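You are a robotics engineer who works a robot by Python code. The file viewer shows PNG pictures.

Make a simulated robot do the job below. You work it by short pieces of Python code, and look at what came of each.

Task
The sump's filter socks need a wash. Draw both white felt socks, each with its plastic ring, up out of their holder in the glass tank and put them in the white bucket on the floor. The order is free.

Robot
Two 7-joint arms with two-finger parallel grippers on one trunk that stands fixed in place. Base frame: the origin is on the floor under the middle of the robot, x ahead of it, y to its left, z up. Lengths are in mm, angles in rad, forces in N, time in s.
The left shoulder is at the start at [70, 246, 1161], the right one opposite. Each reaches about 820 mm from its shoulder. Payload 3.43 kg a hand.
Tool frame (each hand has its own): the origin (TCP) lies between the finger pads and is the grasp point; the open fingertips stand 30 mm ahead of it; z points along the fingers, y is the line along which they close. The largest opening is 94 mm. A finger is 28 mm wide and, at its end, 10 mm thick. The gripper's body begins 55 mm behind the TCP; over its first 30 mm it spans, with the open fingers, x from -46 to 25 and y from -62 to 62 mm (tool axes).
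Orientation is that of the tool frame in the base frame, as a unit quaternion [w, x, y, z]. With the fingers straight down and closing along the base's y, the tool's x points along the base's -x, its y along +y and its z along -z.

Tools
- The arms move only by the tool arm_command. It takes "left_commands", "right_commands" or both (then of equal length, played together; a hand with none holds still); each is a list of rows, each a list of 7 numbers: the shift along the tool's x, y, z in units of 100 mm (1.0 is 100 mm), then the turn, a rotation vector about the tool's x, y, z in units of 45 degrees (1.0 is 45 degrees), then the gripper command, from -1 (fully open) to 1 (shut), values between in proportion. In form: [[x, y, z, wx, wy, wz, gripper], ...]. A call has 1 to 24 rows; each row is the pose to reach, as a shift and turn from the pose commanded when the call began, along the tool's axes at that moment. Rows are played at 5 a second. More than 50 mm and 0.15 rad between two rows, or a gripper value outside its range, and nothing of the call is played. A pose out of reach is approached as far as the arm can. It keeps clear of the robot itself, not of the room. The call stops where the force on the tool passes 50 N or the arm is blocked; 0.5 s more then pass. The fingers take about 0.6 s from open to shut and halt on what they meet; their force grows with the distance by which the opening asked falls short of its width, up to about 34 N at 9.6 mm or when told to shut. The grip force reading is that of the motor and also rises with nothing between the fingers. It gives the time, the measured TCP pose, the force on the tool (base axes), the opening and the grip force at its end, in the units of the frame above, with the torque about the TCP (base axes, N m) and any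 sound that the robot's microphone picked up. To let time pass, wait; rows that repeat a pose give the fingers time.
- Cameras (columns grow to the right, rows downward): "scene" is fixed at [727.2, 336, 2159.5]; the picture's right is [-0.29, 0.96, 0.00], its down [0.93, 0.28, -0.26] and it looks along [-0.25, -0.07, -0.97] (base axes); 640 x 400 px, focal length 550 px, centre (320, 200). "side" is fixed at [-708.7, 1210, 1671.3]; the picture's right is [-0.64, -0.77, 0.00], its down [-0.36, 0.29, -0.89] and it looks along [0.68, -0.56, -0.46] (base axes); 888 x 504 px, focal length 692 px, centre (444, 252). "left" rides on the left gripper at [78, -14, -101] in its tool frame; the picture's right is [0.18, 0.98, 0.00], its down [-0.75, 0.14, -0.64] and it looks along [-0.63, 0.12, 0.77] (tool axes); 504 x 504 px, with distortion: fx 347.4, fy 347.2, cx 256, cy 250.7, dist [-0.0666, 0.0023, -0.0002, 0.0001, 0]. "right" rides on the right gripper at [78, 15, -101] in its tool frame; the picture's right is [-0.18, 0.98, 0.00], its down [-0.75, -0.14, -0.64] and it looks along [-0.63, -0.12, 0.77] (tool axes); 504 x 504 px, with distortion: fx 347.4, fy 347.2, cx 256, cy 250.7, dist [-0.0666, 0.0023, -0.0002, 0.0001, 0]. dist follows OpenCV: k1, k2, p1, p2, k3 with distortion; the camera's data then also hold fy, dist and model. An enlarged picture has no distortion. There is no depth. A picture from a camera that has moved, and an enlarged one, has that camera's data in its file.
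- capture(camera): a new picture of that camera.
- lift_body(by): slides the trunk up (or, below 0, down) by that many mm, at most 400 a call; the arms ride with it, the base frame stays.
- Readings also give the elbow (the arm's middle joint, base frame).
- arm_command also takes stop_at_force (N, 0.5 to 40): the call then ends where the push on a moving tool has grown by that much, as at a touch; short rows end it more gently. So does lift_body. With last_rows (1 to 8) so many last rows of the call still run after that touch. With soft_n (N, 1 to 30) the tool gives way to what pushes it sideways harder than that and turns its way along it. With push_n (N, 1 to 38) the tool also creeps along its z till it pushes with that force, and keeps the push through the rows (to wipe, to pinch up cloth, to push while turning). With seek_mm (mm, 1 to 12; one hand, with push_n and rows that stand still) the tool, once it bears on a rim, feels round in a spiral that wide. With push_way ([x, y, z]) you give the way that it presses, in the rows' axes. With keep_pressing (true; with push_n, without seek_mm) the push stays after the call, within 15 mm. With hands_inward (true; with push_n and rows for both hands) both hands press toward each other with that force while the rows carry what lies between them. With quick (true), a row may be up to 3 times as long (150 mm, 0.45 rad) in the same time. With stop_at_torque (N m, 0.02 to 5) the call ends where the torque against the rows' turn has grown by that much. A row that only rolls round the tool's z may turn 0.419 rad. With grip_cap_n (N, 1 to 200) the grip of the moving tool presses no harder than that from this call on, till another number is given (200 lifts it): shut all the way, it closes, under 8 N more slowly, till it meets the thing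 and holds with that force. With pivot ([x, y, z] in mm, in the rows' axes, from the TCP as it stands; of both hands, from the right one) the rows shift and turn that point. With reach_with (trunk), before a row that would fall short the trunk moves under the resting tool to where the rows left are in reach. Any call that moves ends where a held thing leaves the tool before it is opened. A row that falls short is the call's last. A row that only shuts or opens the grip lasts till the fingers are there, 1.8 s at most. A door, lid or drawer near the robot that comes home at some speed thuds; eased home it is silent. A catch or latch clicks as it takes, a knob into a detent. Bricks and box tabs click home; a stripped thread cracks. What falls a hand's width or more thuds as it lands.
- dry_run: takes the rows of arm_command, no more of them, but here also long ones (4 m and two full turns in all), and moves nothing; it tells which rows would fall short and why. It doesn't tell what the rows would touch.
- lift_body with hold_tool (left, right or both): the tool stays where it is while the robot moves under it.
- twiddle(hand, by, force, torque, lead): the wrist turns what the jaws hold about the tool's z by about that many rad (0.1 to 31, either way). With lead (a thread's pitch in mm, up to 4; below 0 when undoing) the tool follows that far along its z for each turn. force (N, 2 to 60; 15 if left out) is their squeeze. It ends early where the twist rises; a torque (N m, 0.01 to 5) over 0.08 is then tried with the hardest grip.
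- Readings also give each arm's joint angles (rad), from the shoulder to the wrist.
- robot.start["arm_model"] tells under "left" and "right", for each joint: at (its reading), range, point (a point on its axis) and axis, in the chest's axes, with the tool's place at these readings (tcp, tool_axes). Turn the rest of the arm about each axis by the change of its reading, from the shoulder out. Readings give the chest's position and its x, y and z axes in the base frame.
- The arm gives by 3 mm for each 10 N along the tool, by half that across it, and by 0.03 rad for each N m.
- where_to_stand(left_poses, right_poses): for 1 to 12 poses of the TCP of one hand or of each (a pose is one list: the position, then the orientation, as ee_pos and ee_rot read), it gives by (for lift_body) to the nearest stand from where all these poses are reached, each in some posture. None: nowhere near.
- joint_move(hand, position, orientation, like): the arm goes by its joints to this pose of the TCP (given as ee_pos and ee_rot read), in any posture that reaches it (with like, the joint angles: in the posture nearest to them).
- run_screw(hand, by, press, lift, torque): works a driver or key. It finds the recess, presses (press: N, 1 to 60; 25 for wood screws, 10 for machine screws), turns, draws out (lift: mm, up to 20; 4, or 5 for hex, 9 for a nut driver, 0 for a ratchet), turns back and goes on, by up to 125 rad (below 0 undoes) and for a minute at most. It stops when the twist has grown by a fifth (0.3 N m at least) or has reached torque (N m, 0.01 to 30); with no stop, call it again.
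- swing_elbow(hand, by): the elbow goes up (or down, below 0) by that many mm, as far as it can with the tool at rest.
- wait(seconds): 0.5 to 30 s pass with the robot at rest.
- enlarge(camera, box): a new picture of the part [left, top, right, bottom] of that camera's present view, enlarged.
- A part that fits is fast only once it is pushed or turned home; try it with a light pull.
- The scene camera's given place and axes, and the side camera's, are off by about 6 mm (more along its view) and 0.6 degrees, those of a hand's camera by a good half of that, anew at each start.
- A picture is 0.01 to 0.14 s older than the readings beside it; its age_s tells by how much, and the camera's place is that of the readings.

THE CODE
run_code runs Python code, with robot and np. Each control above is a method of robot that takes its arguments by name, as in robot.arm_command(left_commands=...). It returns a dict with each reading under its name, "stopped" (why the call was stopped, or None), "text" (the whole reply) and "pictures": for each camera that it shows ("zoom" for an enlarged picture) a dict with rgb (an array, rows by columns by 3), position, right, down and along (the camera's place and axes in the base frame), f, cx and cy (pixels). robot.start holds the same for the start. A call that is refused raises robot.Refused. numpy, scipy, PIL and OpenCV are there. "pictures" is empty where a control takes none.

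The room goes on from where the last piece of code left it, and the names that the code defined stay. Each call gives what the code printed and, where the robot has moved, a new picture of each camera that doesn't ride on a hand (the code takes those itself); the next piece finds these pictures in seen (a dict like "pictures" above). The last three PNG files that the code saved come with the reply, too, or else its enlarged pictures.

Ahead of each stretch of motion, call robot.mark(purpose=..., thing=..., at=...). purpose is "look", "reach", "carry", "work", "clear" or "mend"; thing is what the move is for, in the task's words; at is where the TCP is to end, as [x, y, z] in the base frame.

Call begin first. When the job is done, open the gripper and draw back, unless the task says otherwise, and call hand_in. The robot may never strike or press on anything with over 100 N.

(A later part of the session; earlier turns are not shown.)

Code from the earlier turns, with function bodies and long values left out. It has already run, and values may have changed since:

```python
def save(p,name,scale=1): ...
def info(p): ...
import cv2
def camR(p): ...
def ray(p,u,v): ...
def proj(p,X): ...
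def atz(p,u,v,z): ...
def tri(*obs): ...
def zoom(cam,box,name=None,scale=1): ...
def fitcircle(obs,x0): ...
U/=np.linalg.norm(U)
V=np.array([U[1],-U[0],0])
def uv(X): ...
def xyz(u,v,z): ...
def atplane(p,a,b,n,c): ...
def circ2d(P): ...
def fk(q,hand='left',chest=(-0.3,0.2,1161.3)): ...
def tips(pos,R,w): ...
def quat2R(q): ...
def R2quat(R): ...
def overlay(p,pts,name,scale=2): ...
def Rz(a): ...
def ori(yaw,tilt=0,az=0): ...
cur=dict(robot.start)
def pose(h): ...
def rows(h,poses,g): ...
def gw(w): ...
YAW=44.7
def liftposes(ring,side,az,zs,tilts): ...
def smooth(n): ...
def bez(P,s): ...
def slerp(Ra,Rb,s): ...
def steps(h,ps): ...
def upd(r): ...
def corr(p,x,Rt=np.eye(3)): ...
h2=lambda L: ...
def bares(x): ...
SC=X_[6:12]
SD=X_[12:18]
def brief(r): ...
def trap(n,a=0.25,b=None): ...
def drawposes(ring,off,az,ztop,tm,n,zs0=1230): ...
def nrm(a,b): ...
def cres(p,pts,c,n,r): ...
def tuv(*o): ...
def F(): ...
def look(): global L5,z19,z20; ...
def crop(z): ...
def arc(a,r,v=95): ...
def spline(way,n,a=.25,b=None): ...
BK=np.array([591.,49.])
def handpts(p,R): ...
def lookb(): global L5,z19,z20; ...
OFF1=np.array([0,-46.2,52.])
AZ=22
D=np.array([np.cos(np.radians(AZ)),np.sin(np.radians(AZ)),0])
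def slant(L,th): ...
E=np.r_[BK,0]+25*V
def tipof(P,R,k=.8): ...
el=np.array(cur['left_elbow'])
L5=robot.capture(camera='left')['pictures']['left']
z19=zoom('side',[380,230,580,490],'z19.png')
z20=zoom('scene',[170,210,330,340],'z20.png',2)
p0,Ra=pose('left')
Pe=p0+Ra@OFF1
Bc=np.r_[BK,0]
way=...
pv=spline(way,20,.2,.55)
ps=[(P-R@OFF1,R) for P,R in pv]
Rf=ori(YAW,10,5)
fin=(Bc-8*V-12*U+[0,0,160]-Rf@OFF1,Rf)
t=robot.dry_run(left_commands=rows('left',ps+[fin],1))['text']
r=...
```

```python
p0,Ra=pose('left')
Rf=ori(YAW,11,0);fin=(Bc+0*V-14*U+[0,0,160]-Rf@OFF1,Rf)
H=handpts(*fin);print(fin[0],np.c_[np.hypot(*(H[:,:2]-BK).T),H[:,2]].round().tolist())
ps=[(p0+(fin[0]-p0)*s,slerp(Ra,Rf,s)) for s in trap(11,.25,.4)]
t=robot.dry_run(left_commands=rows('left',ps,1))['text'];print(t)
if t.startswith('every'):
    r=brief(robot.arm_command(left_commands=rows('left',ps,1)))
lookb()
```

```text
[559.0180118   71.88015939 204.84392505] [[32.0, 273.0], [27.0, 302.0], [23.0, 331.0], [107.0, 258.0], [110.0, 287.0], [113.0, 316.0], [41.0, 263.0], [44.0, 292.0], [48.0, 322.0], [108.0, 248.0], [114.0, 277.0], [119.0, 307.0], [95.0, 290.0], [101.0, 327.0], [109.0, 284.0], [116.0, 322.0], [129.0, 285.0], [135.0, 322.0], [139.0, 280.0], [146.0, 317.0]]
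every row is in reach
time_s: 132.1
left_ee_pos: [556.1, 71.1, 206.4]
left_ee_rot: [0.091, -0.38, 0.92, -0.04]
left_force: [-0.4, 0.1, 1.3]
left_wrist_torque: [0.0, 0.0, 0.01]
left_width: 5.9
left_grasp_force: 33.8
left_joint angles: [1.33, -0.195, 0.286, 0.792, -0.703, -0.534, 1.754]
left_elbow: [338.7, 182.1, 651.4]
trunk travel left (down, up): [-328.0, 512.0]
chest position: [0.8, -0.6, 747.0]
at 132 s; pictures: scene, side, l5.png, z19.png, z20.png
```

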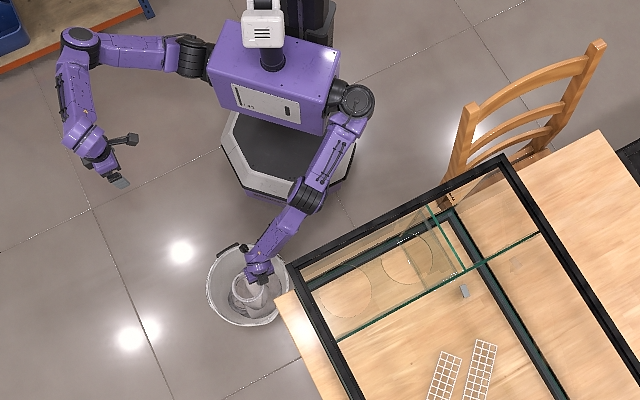

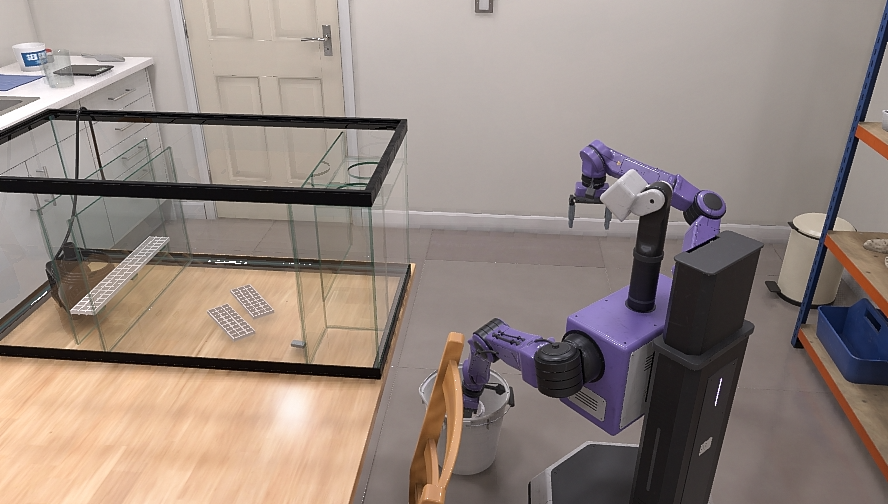

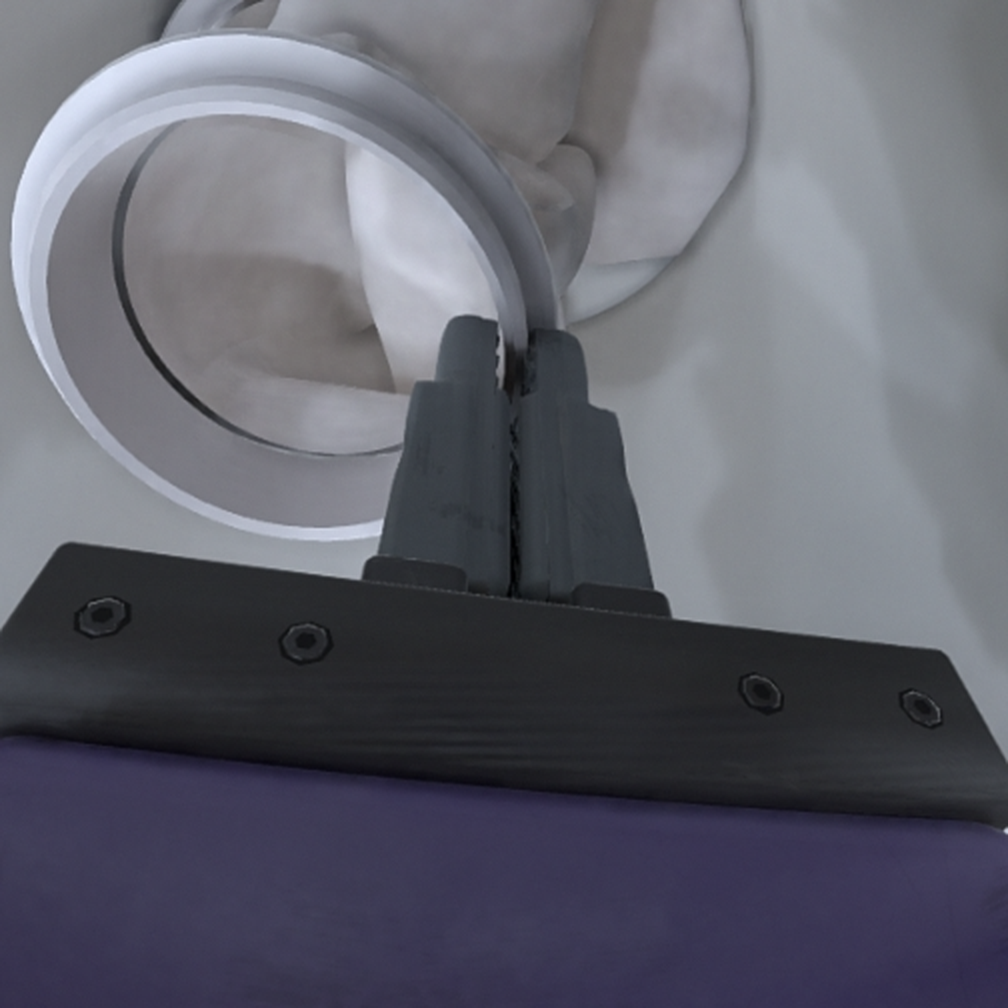

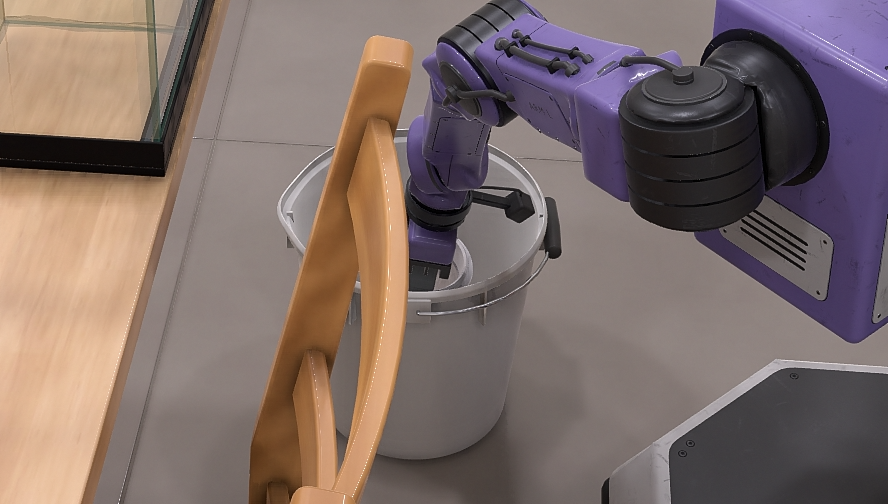

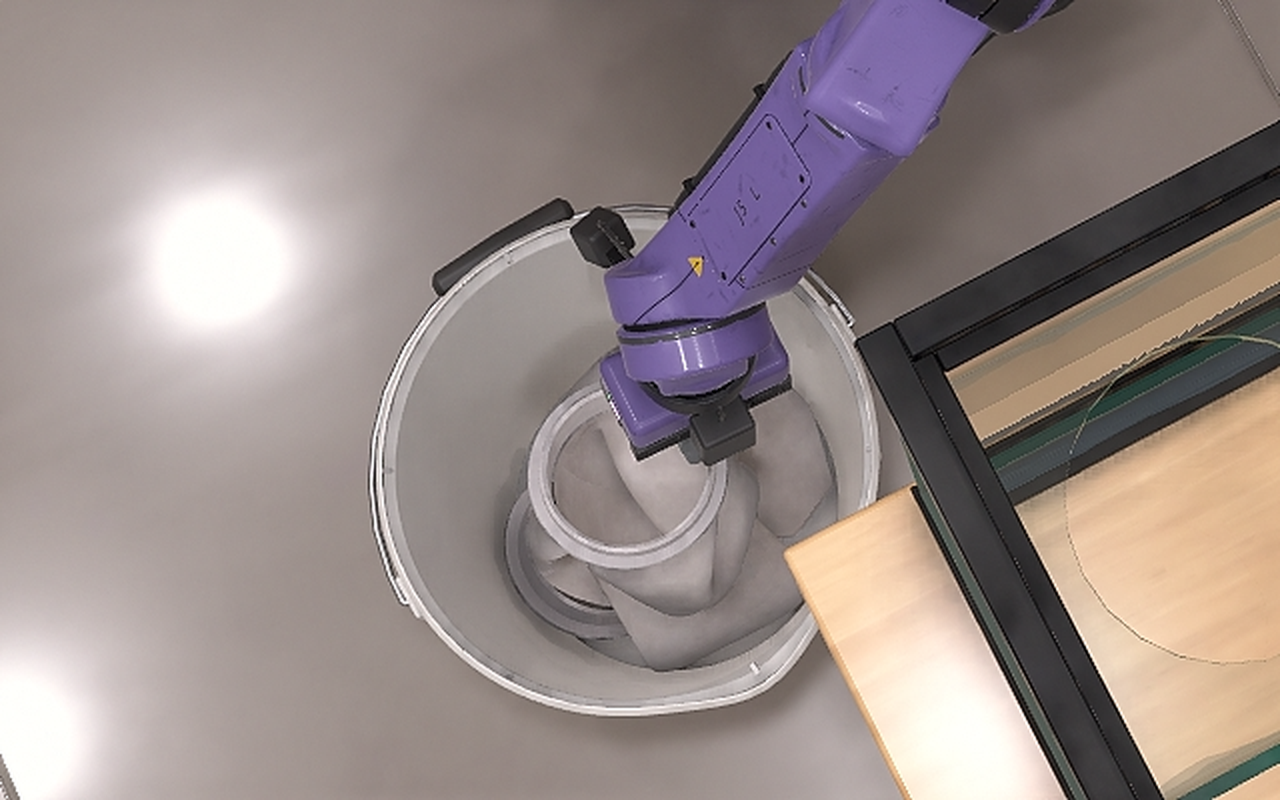

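```python
robot.mark(purpose='clear',thing='second filter sock, in the white bucket',at=[500.,80.,560.])
r=brief(robot.arm_command(left_commands=[[0,0,0,0,0,0,gw(36)]]))
lookb()
```

```text
time_s: 132.7
left_ee_pos: [556.2, 71.2, 206.2]
left_ee_rot: [0.091, -0.375, 0.922, -0.038]
left_force: [-0.2, -0.9, -0.3]
left_mean force: [0.25, 0.23, -0.09]
left_wrist_torque: [0.02, -0.03, -0.01]
left_width: 36.0
left_grasp_force: 0.1
left_joint angles: [1.33, -0.194, 0.288, 0.792, -0.705, -0.534, 1.744]
left_elbow: [338.7, 182.1, 651.4]
trunk travel left (down, up): [-328.0, 512.0]
chest position: [0.8, -0.6, 747.0]
at 133 s; pictures: scene, side, l5.png, z19.png, z20.png
```

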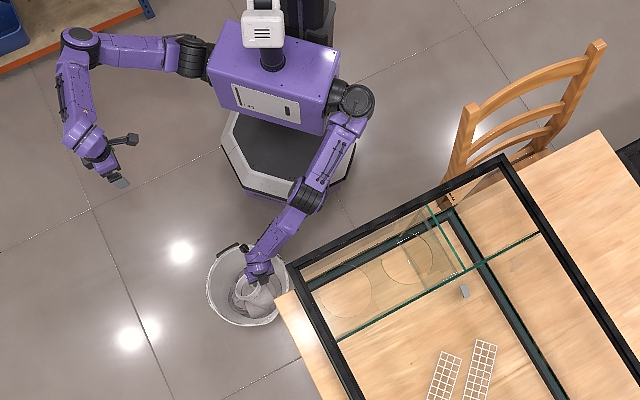

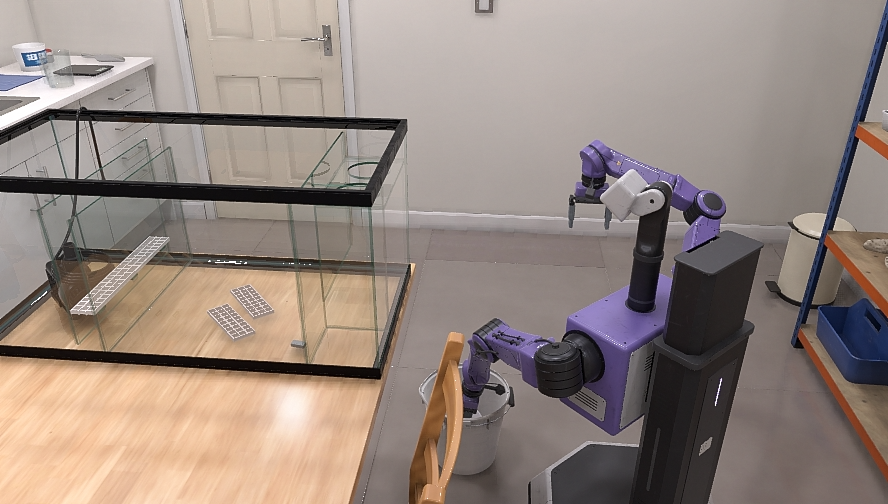

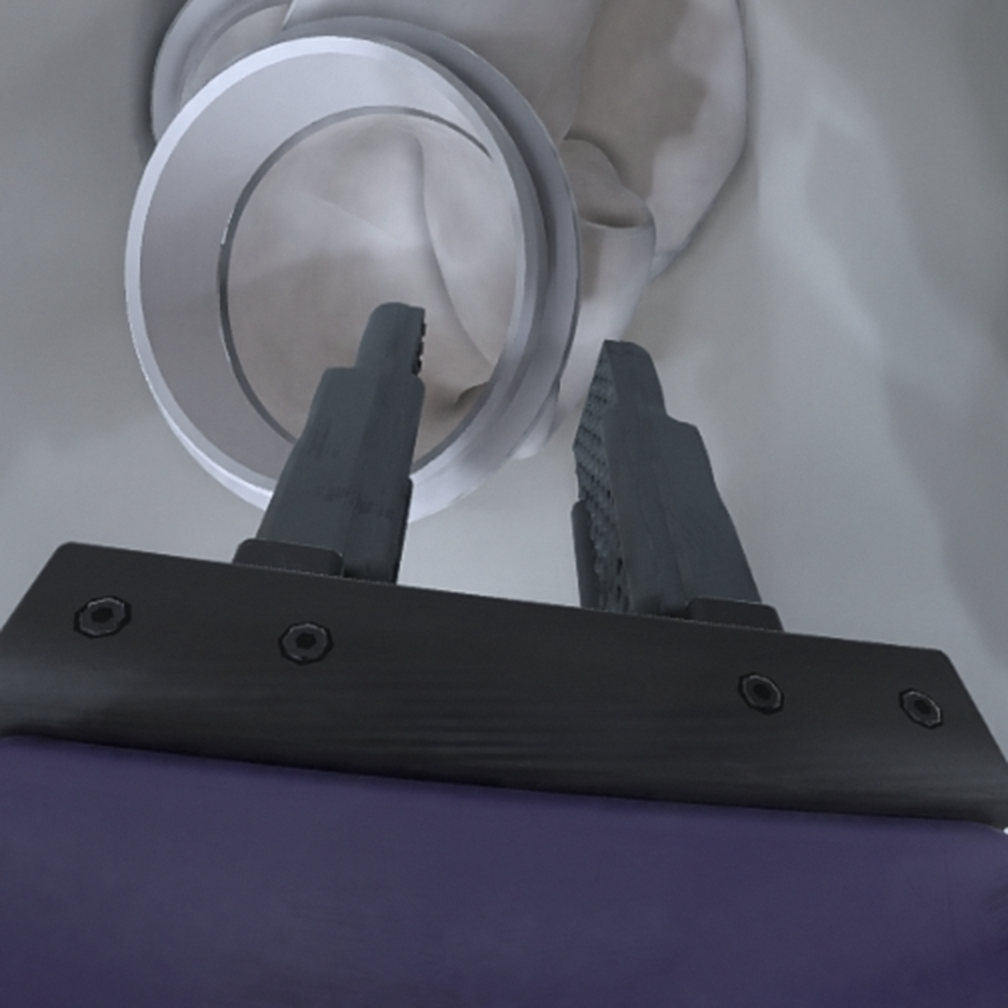

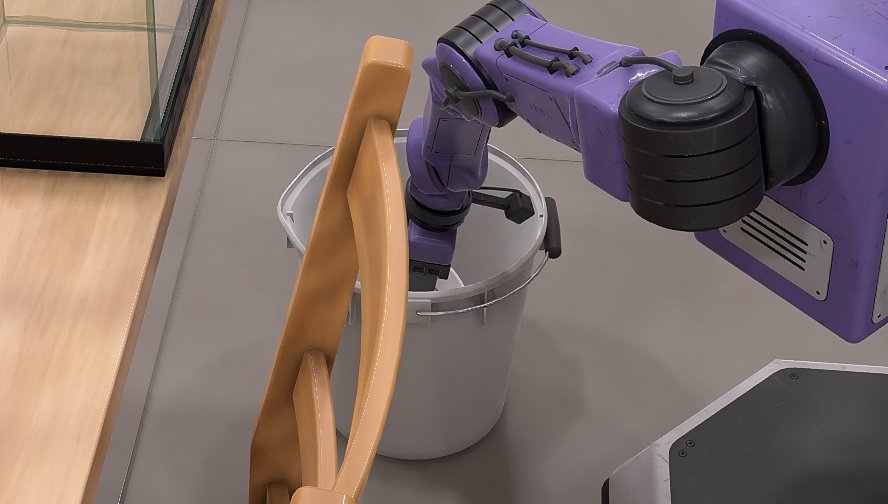

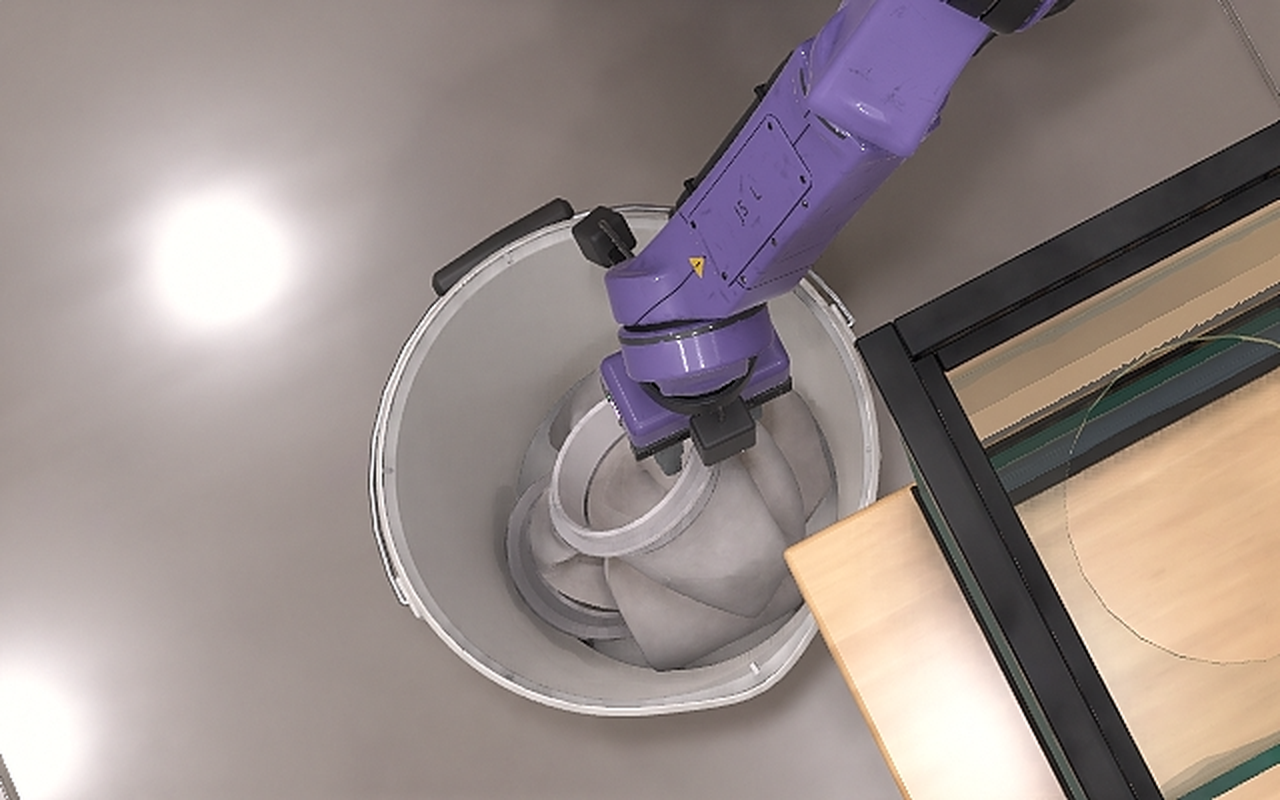

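```python
p0,Ra=pose('left')
way=[[*p0,YAW,11,0],[554,71,330,YAW,11,0],[530,75,460,YAW,11,0],[500,80,560,YAW,11,0]]
ps=spline(way,14,.35,.3);print(steps('left',ps))
g=[gw(36)]*5+[gw(w) for w in np.linspace(44,94,9)]
t=robot.dry_run(left_commands=rows('left',ps,g))['text'];print(t)
if t.startswith('every'):
    r=brief(robot.arm_command(left_commands=rows('left',ps,g)))
z19=zoom('side',[390,320,560,490],'z19.png')
zf=zoom('scene',[180,225,330,335],'zf.png',2)
zg=zoom('scene',[270,150,560,400],'zg.png',2)
```

```text
(np.float64(38.2), 0.009)
every row is in reach
time_s: 136.0
left_ee_pos: [502.4, 82.1, 559.4]
left_ee_rot: [0.088, -0.381, 0.919, -0.038]
left_force: [0.0, 0.4, -0.5]
left_wrist_torque: [0.02, -0.01, -0.03]
left_width: 94.0
left_grasp_force: 0.0
left_joint angles: [2.485, 0.052, 0.511, 1.834, -0.499, -0.768, 1.888]
left_elbow: [267.9, 248.8, 960.8]
trunk travel left (down, up): [-328.0, 512.0]
chest position: [0.1, 0.5, 747.2]
at 136 s; pictures: scene, side, z19.png, zf.png, zg.png
```

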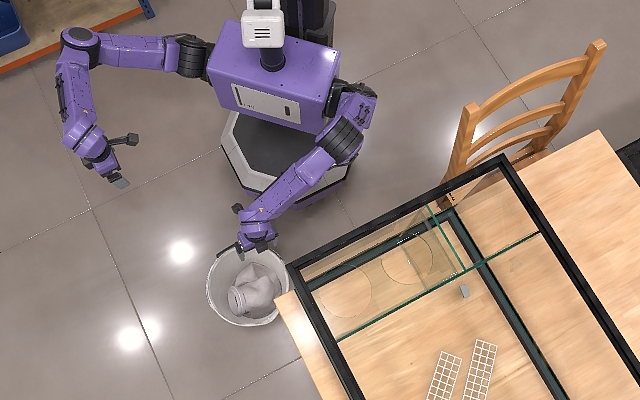

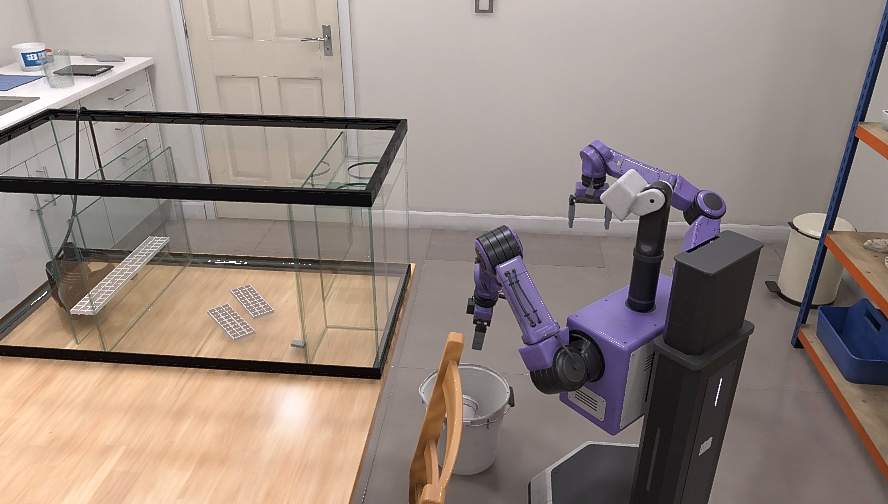

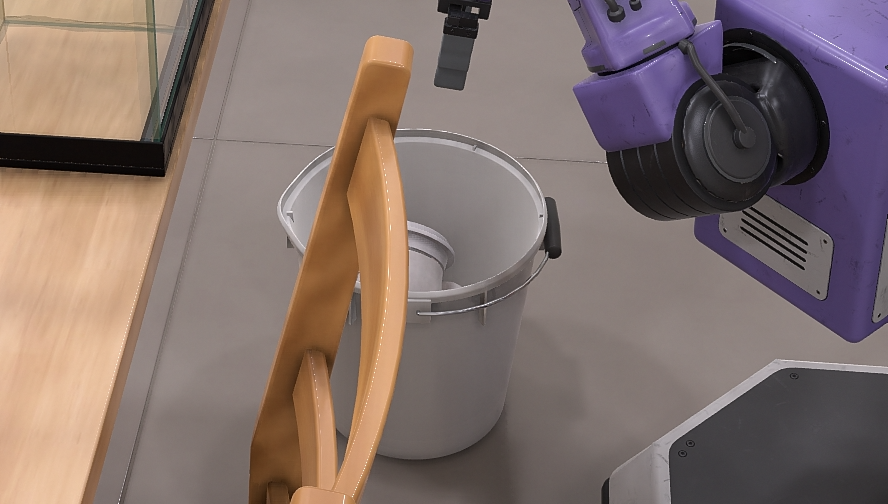

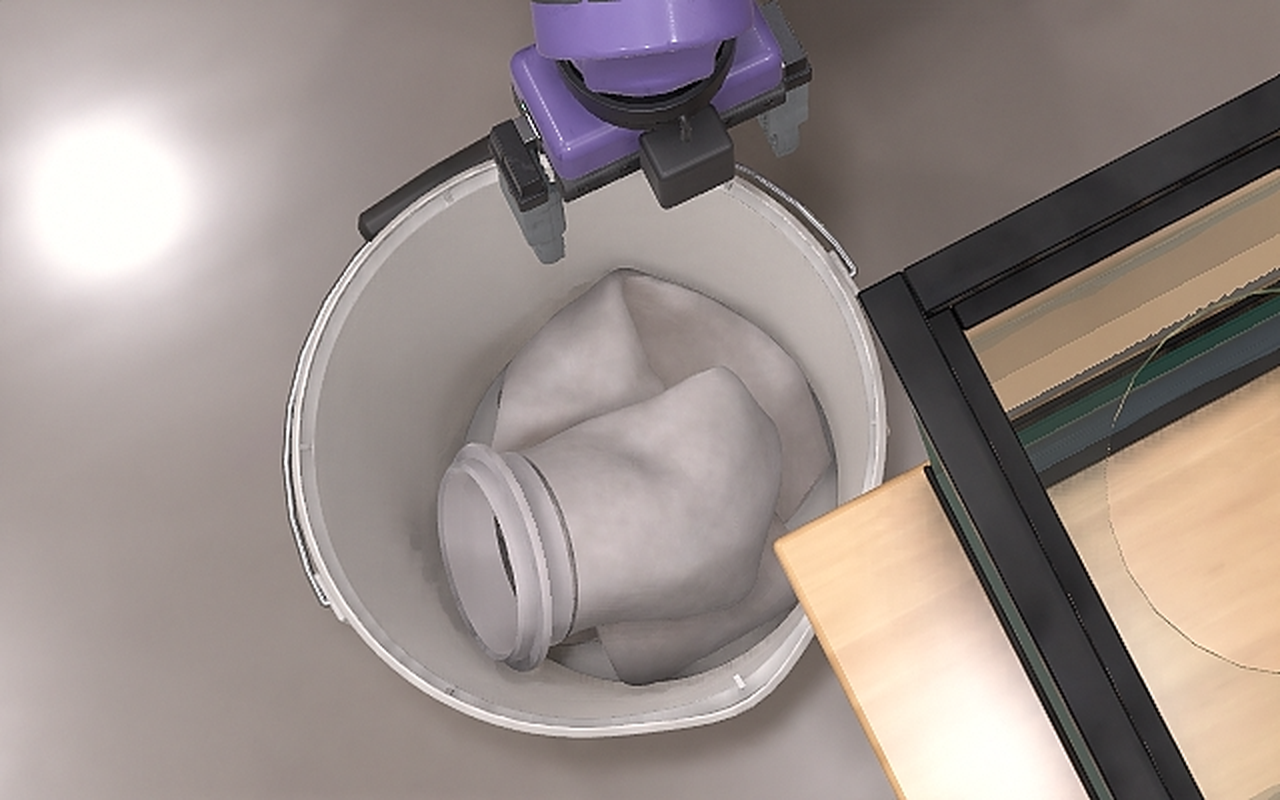

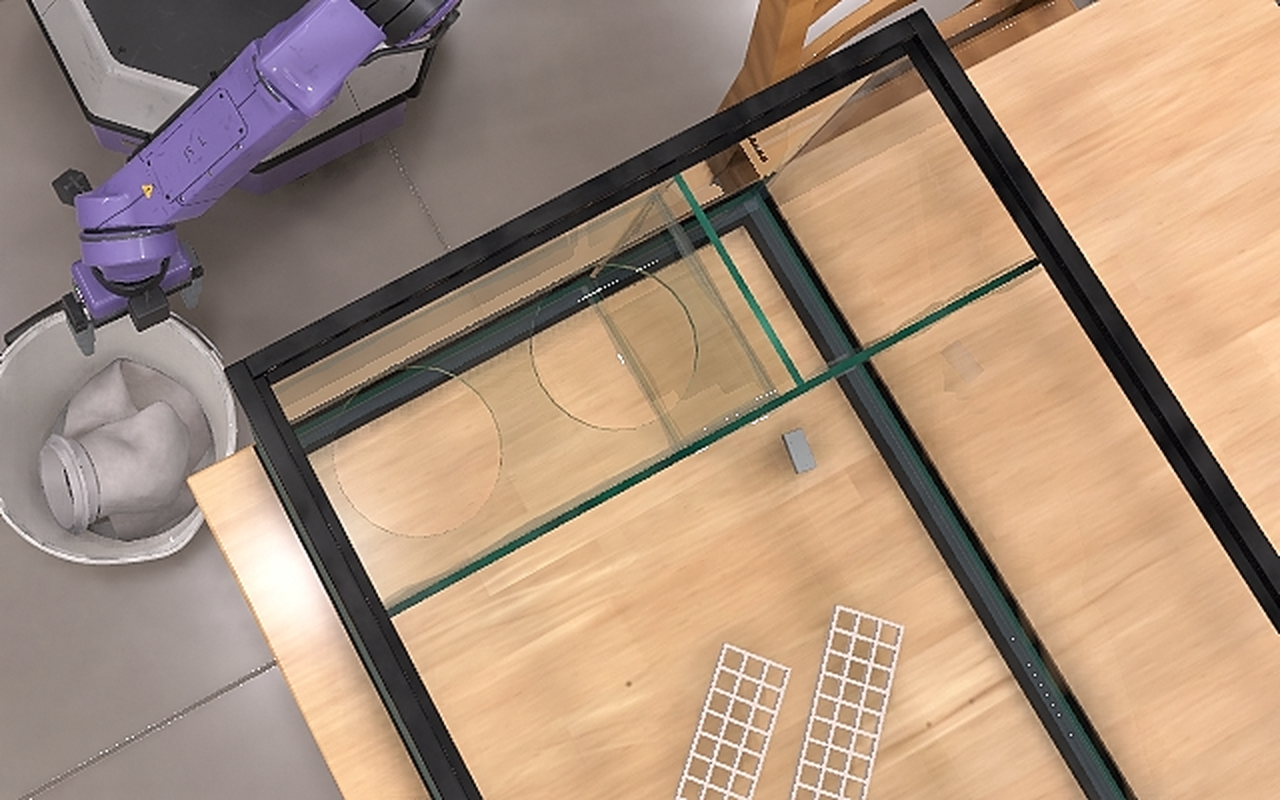

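```python
zf2=zoom('scene',[180,225,330,335],'zf2.png',2);zs2=zoom('side',[390,320,560,490],'zs2.png')
print('ring top',tri((corr(zf2,SC),540/2,548/2),(corr(zs2,SD),408,221)))
d=np.abs(cv2.GaussianBlur(np.asarray(zf2['rgb']).astype(np.float32),(5,5),0)-cv2.GaussianBlur(np.asarray(zf['rgb']).astype(np.float32),(5,5),0))[130:345,210:420];print('change',d.mean(),d.max())
```

```text
ring top (array([641.8,  29.3, 200.9]), [8.8, 8.8])
change 0.3507853 1.9101562
at 136 s; pictures: zf2.png, zs2.png
```

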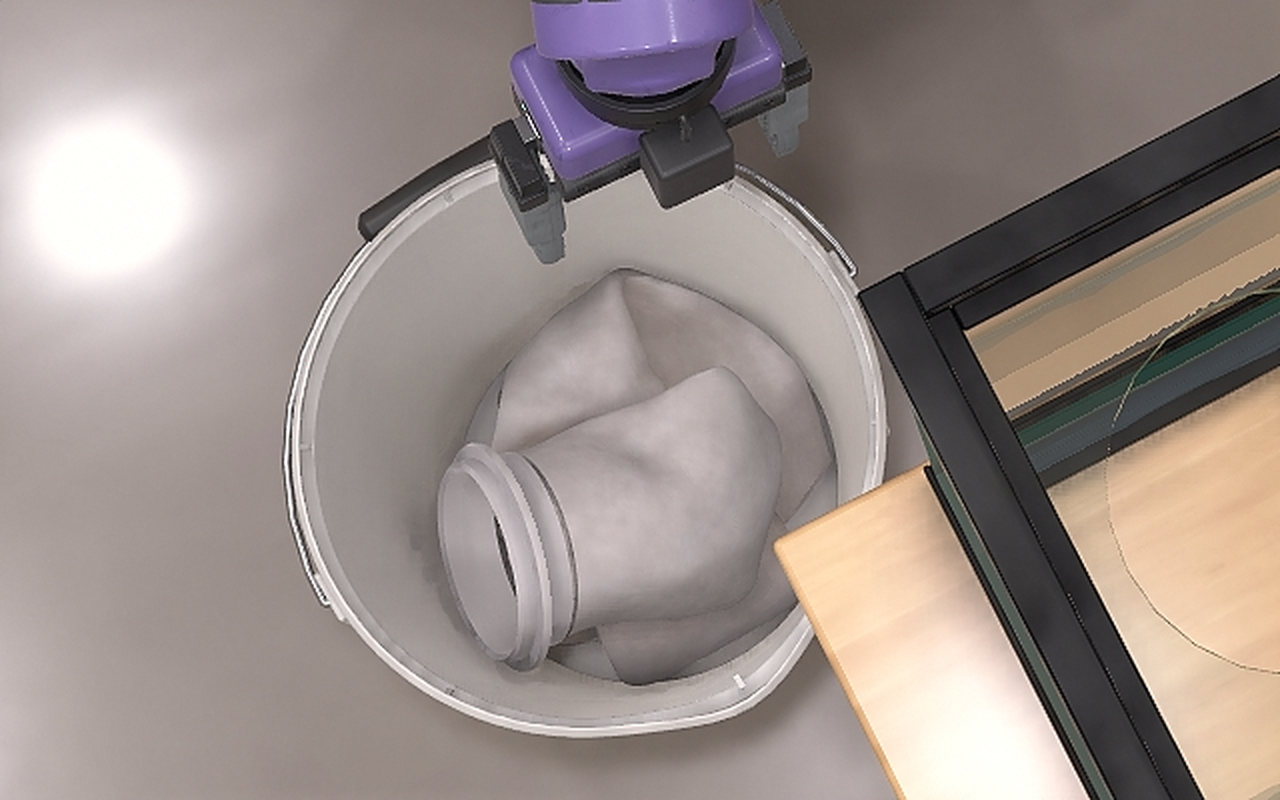

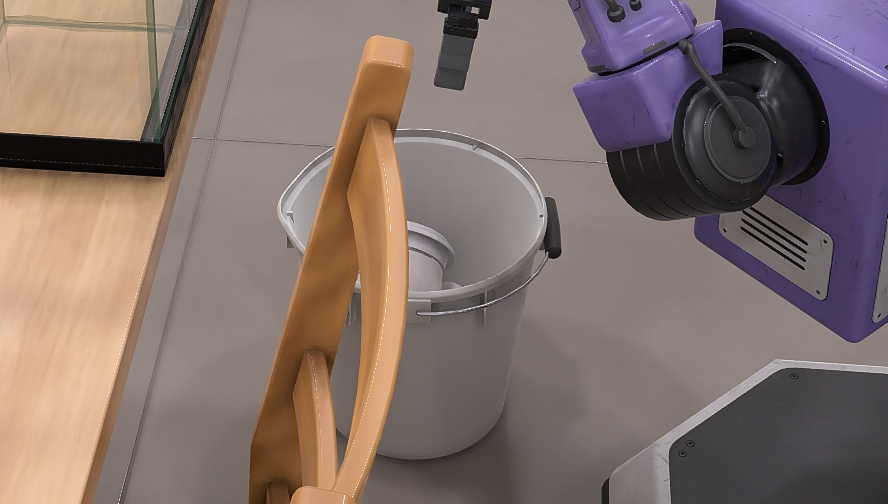

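Request:
hand_in()

```text
Handed in.
```

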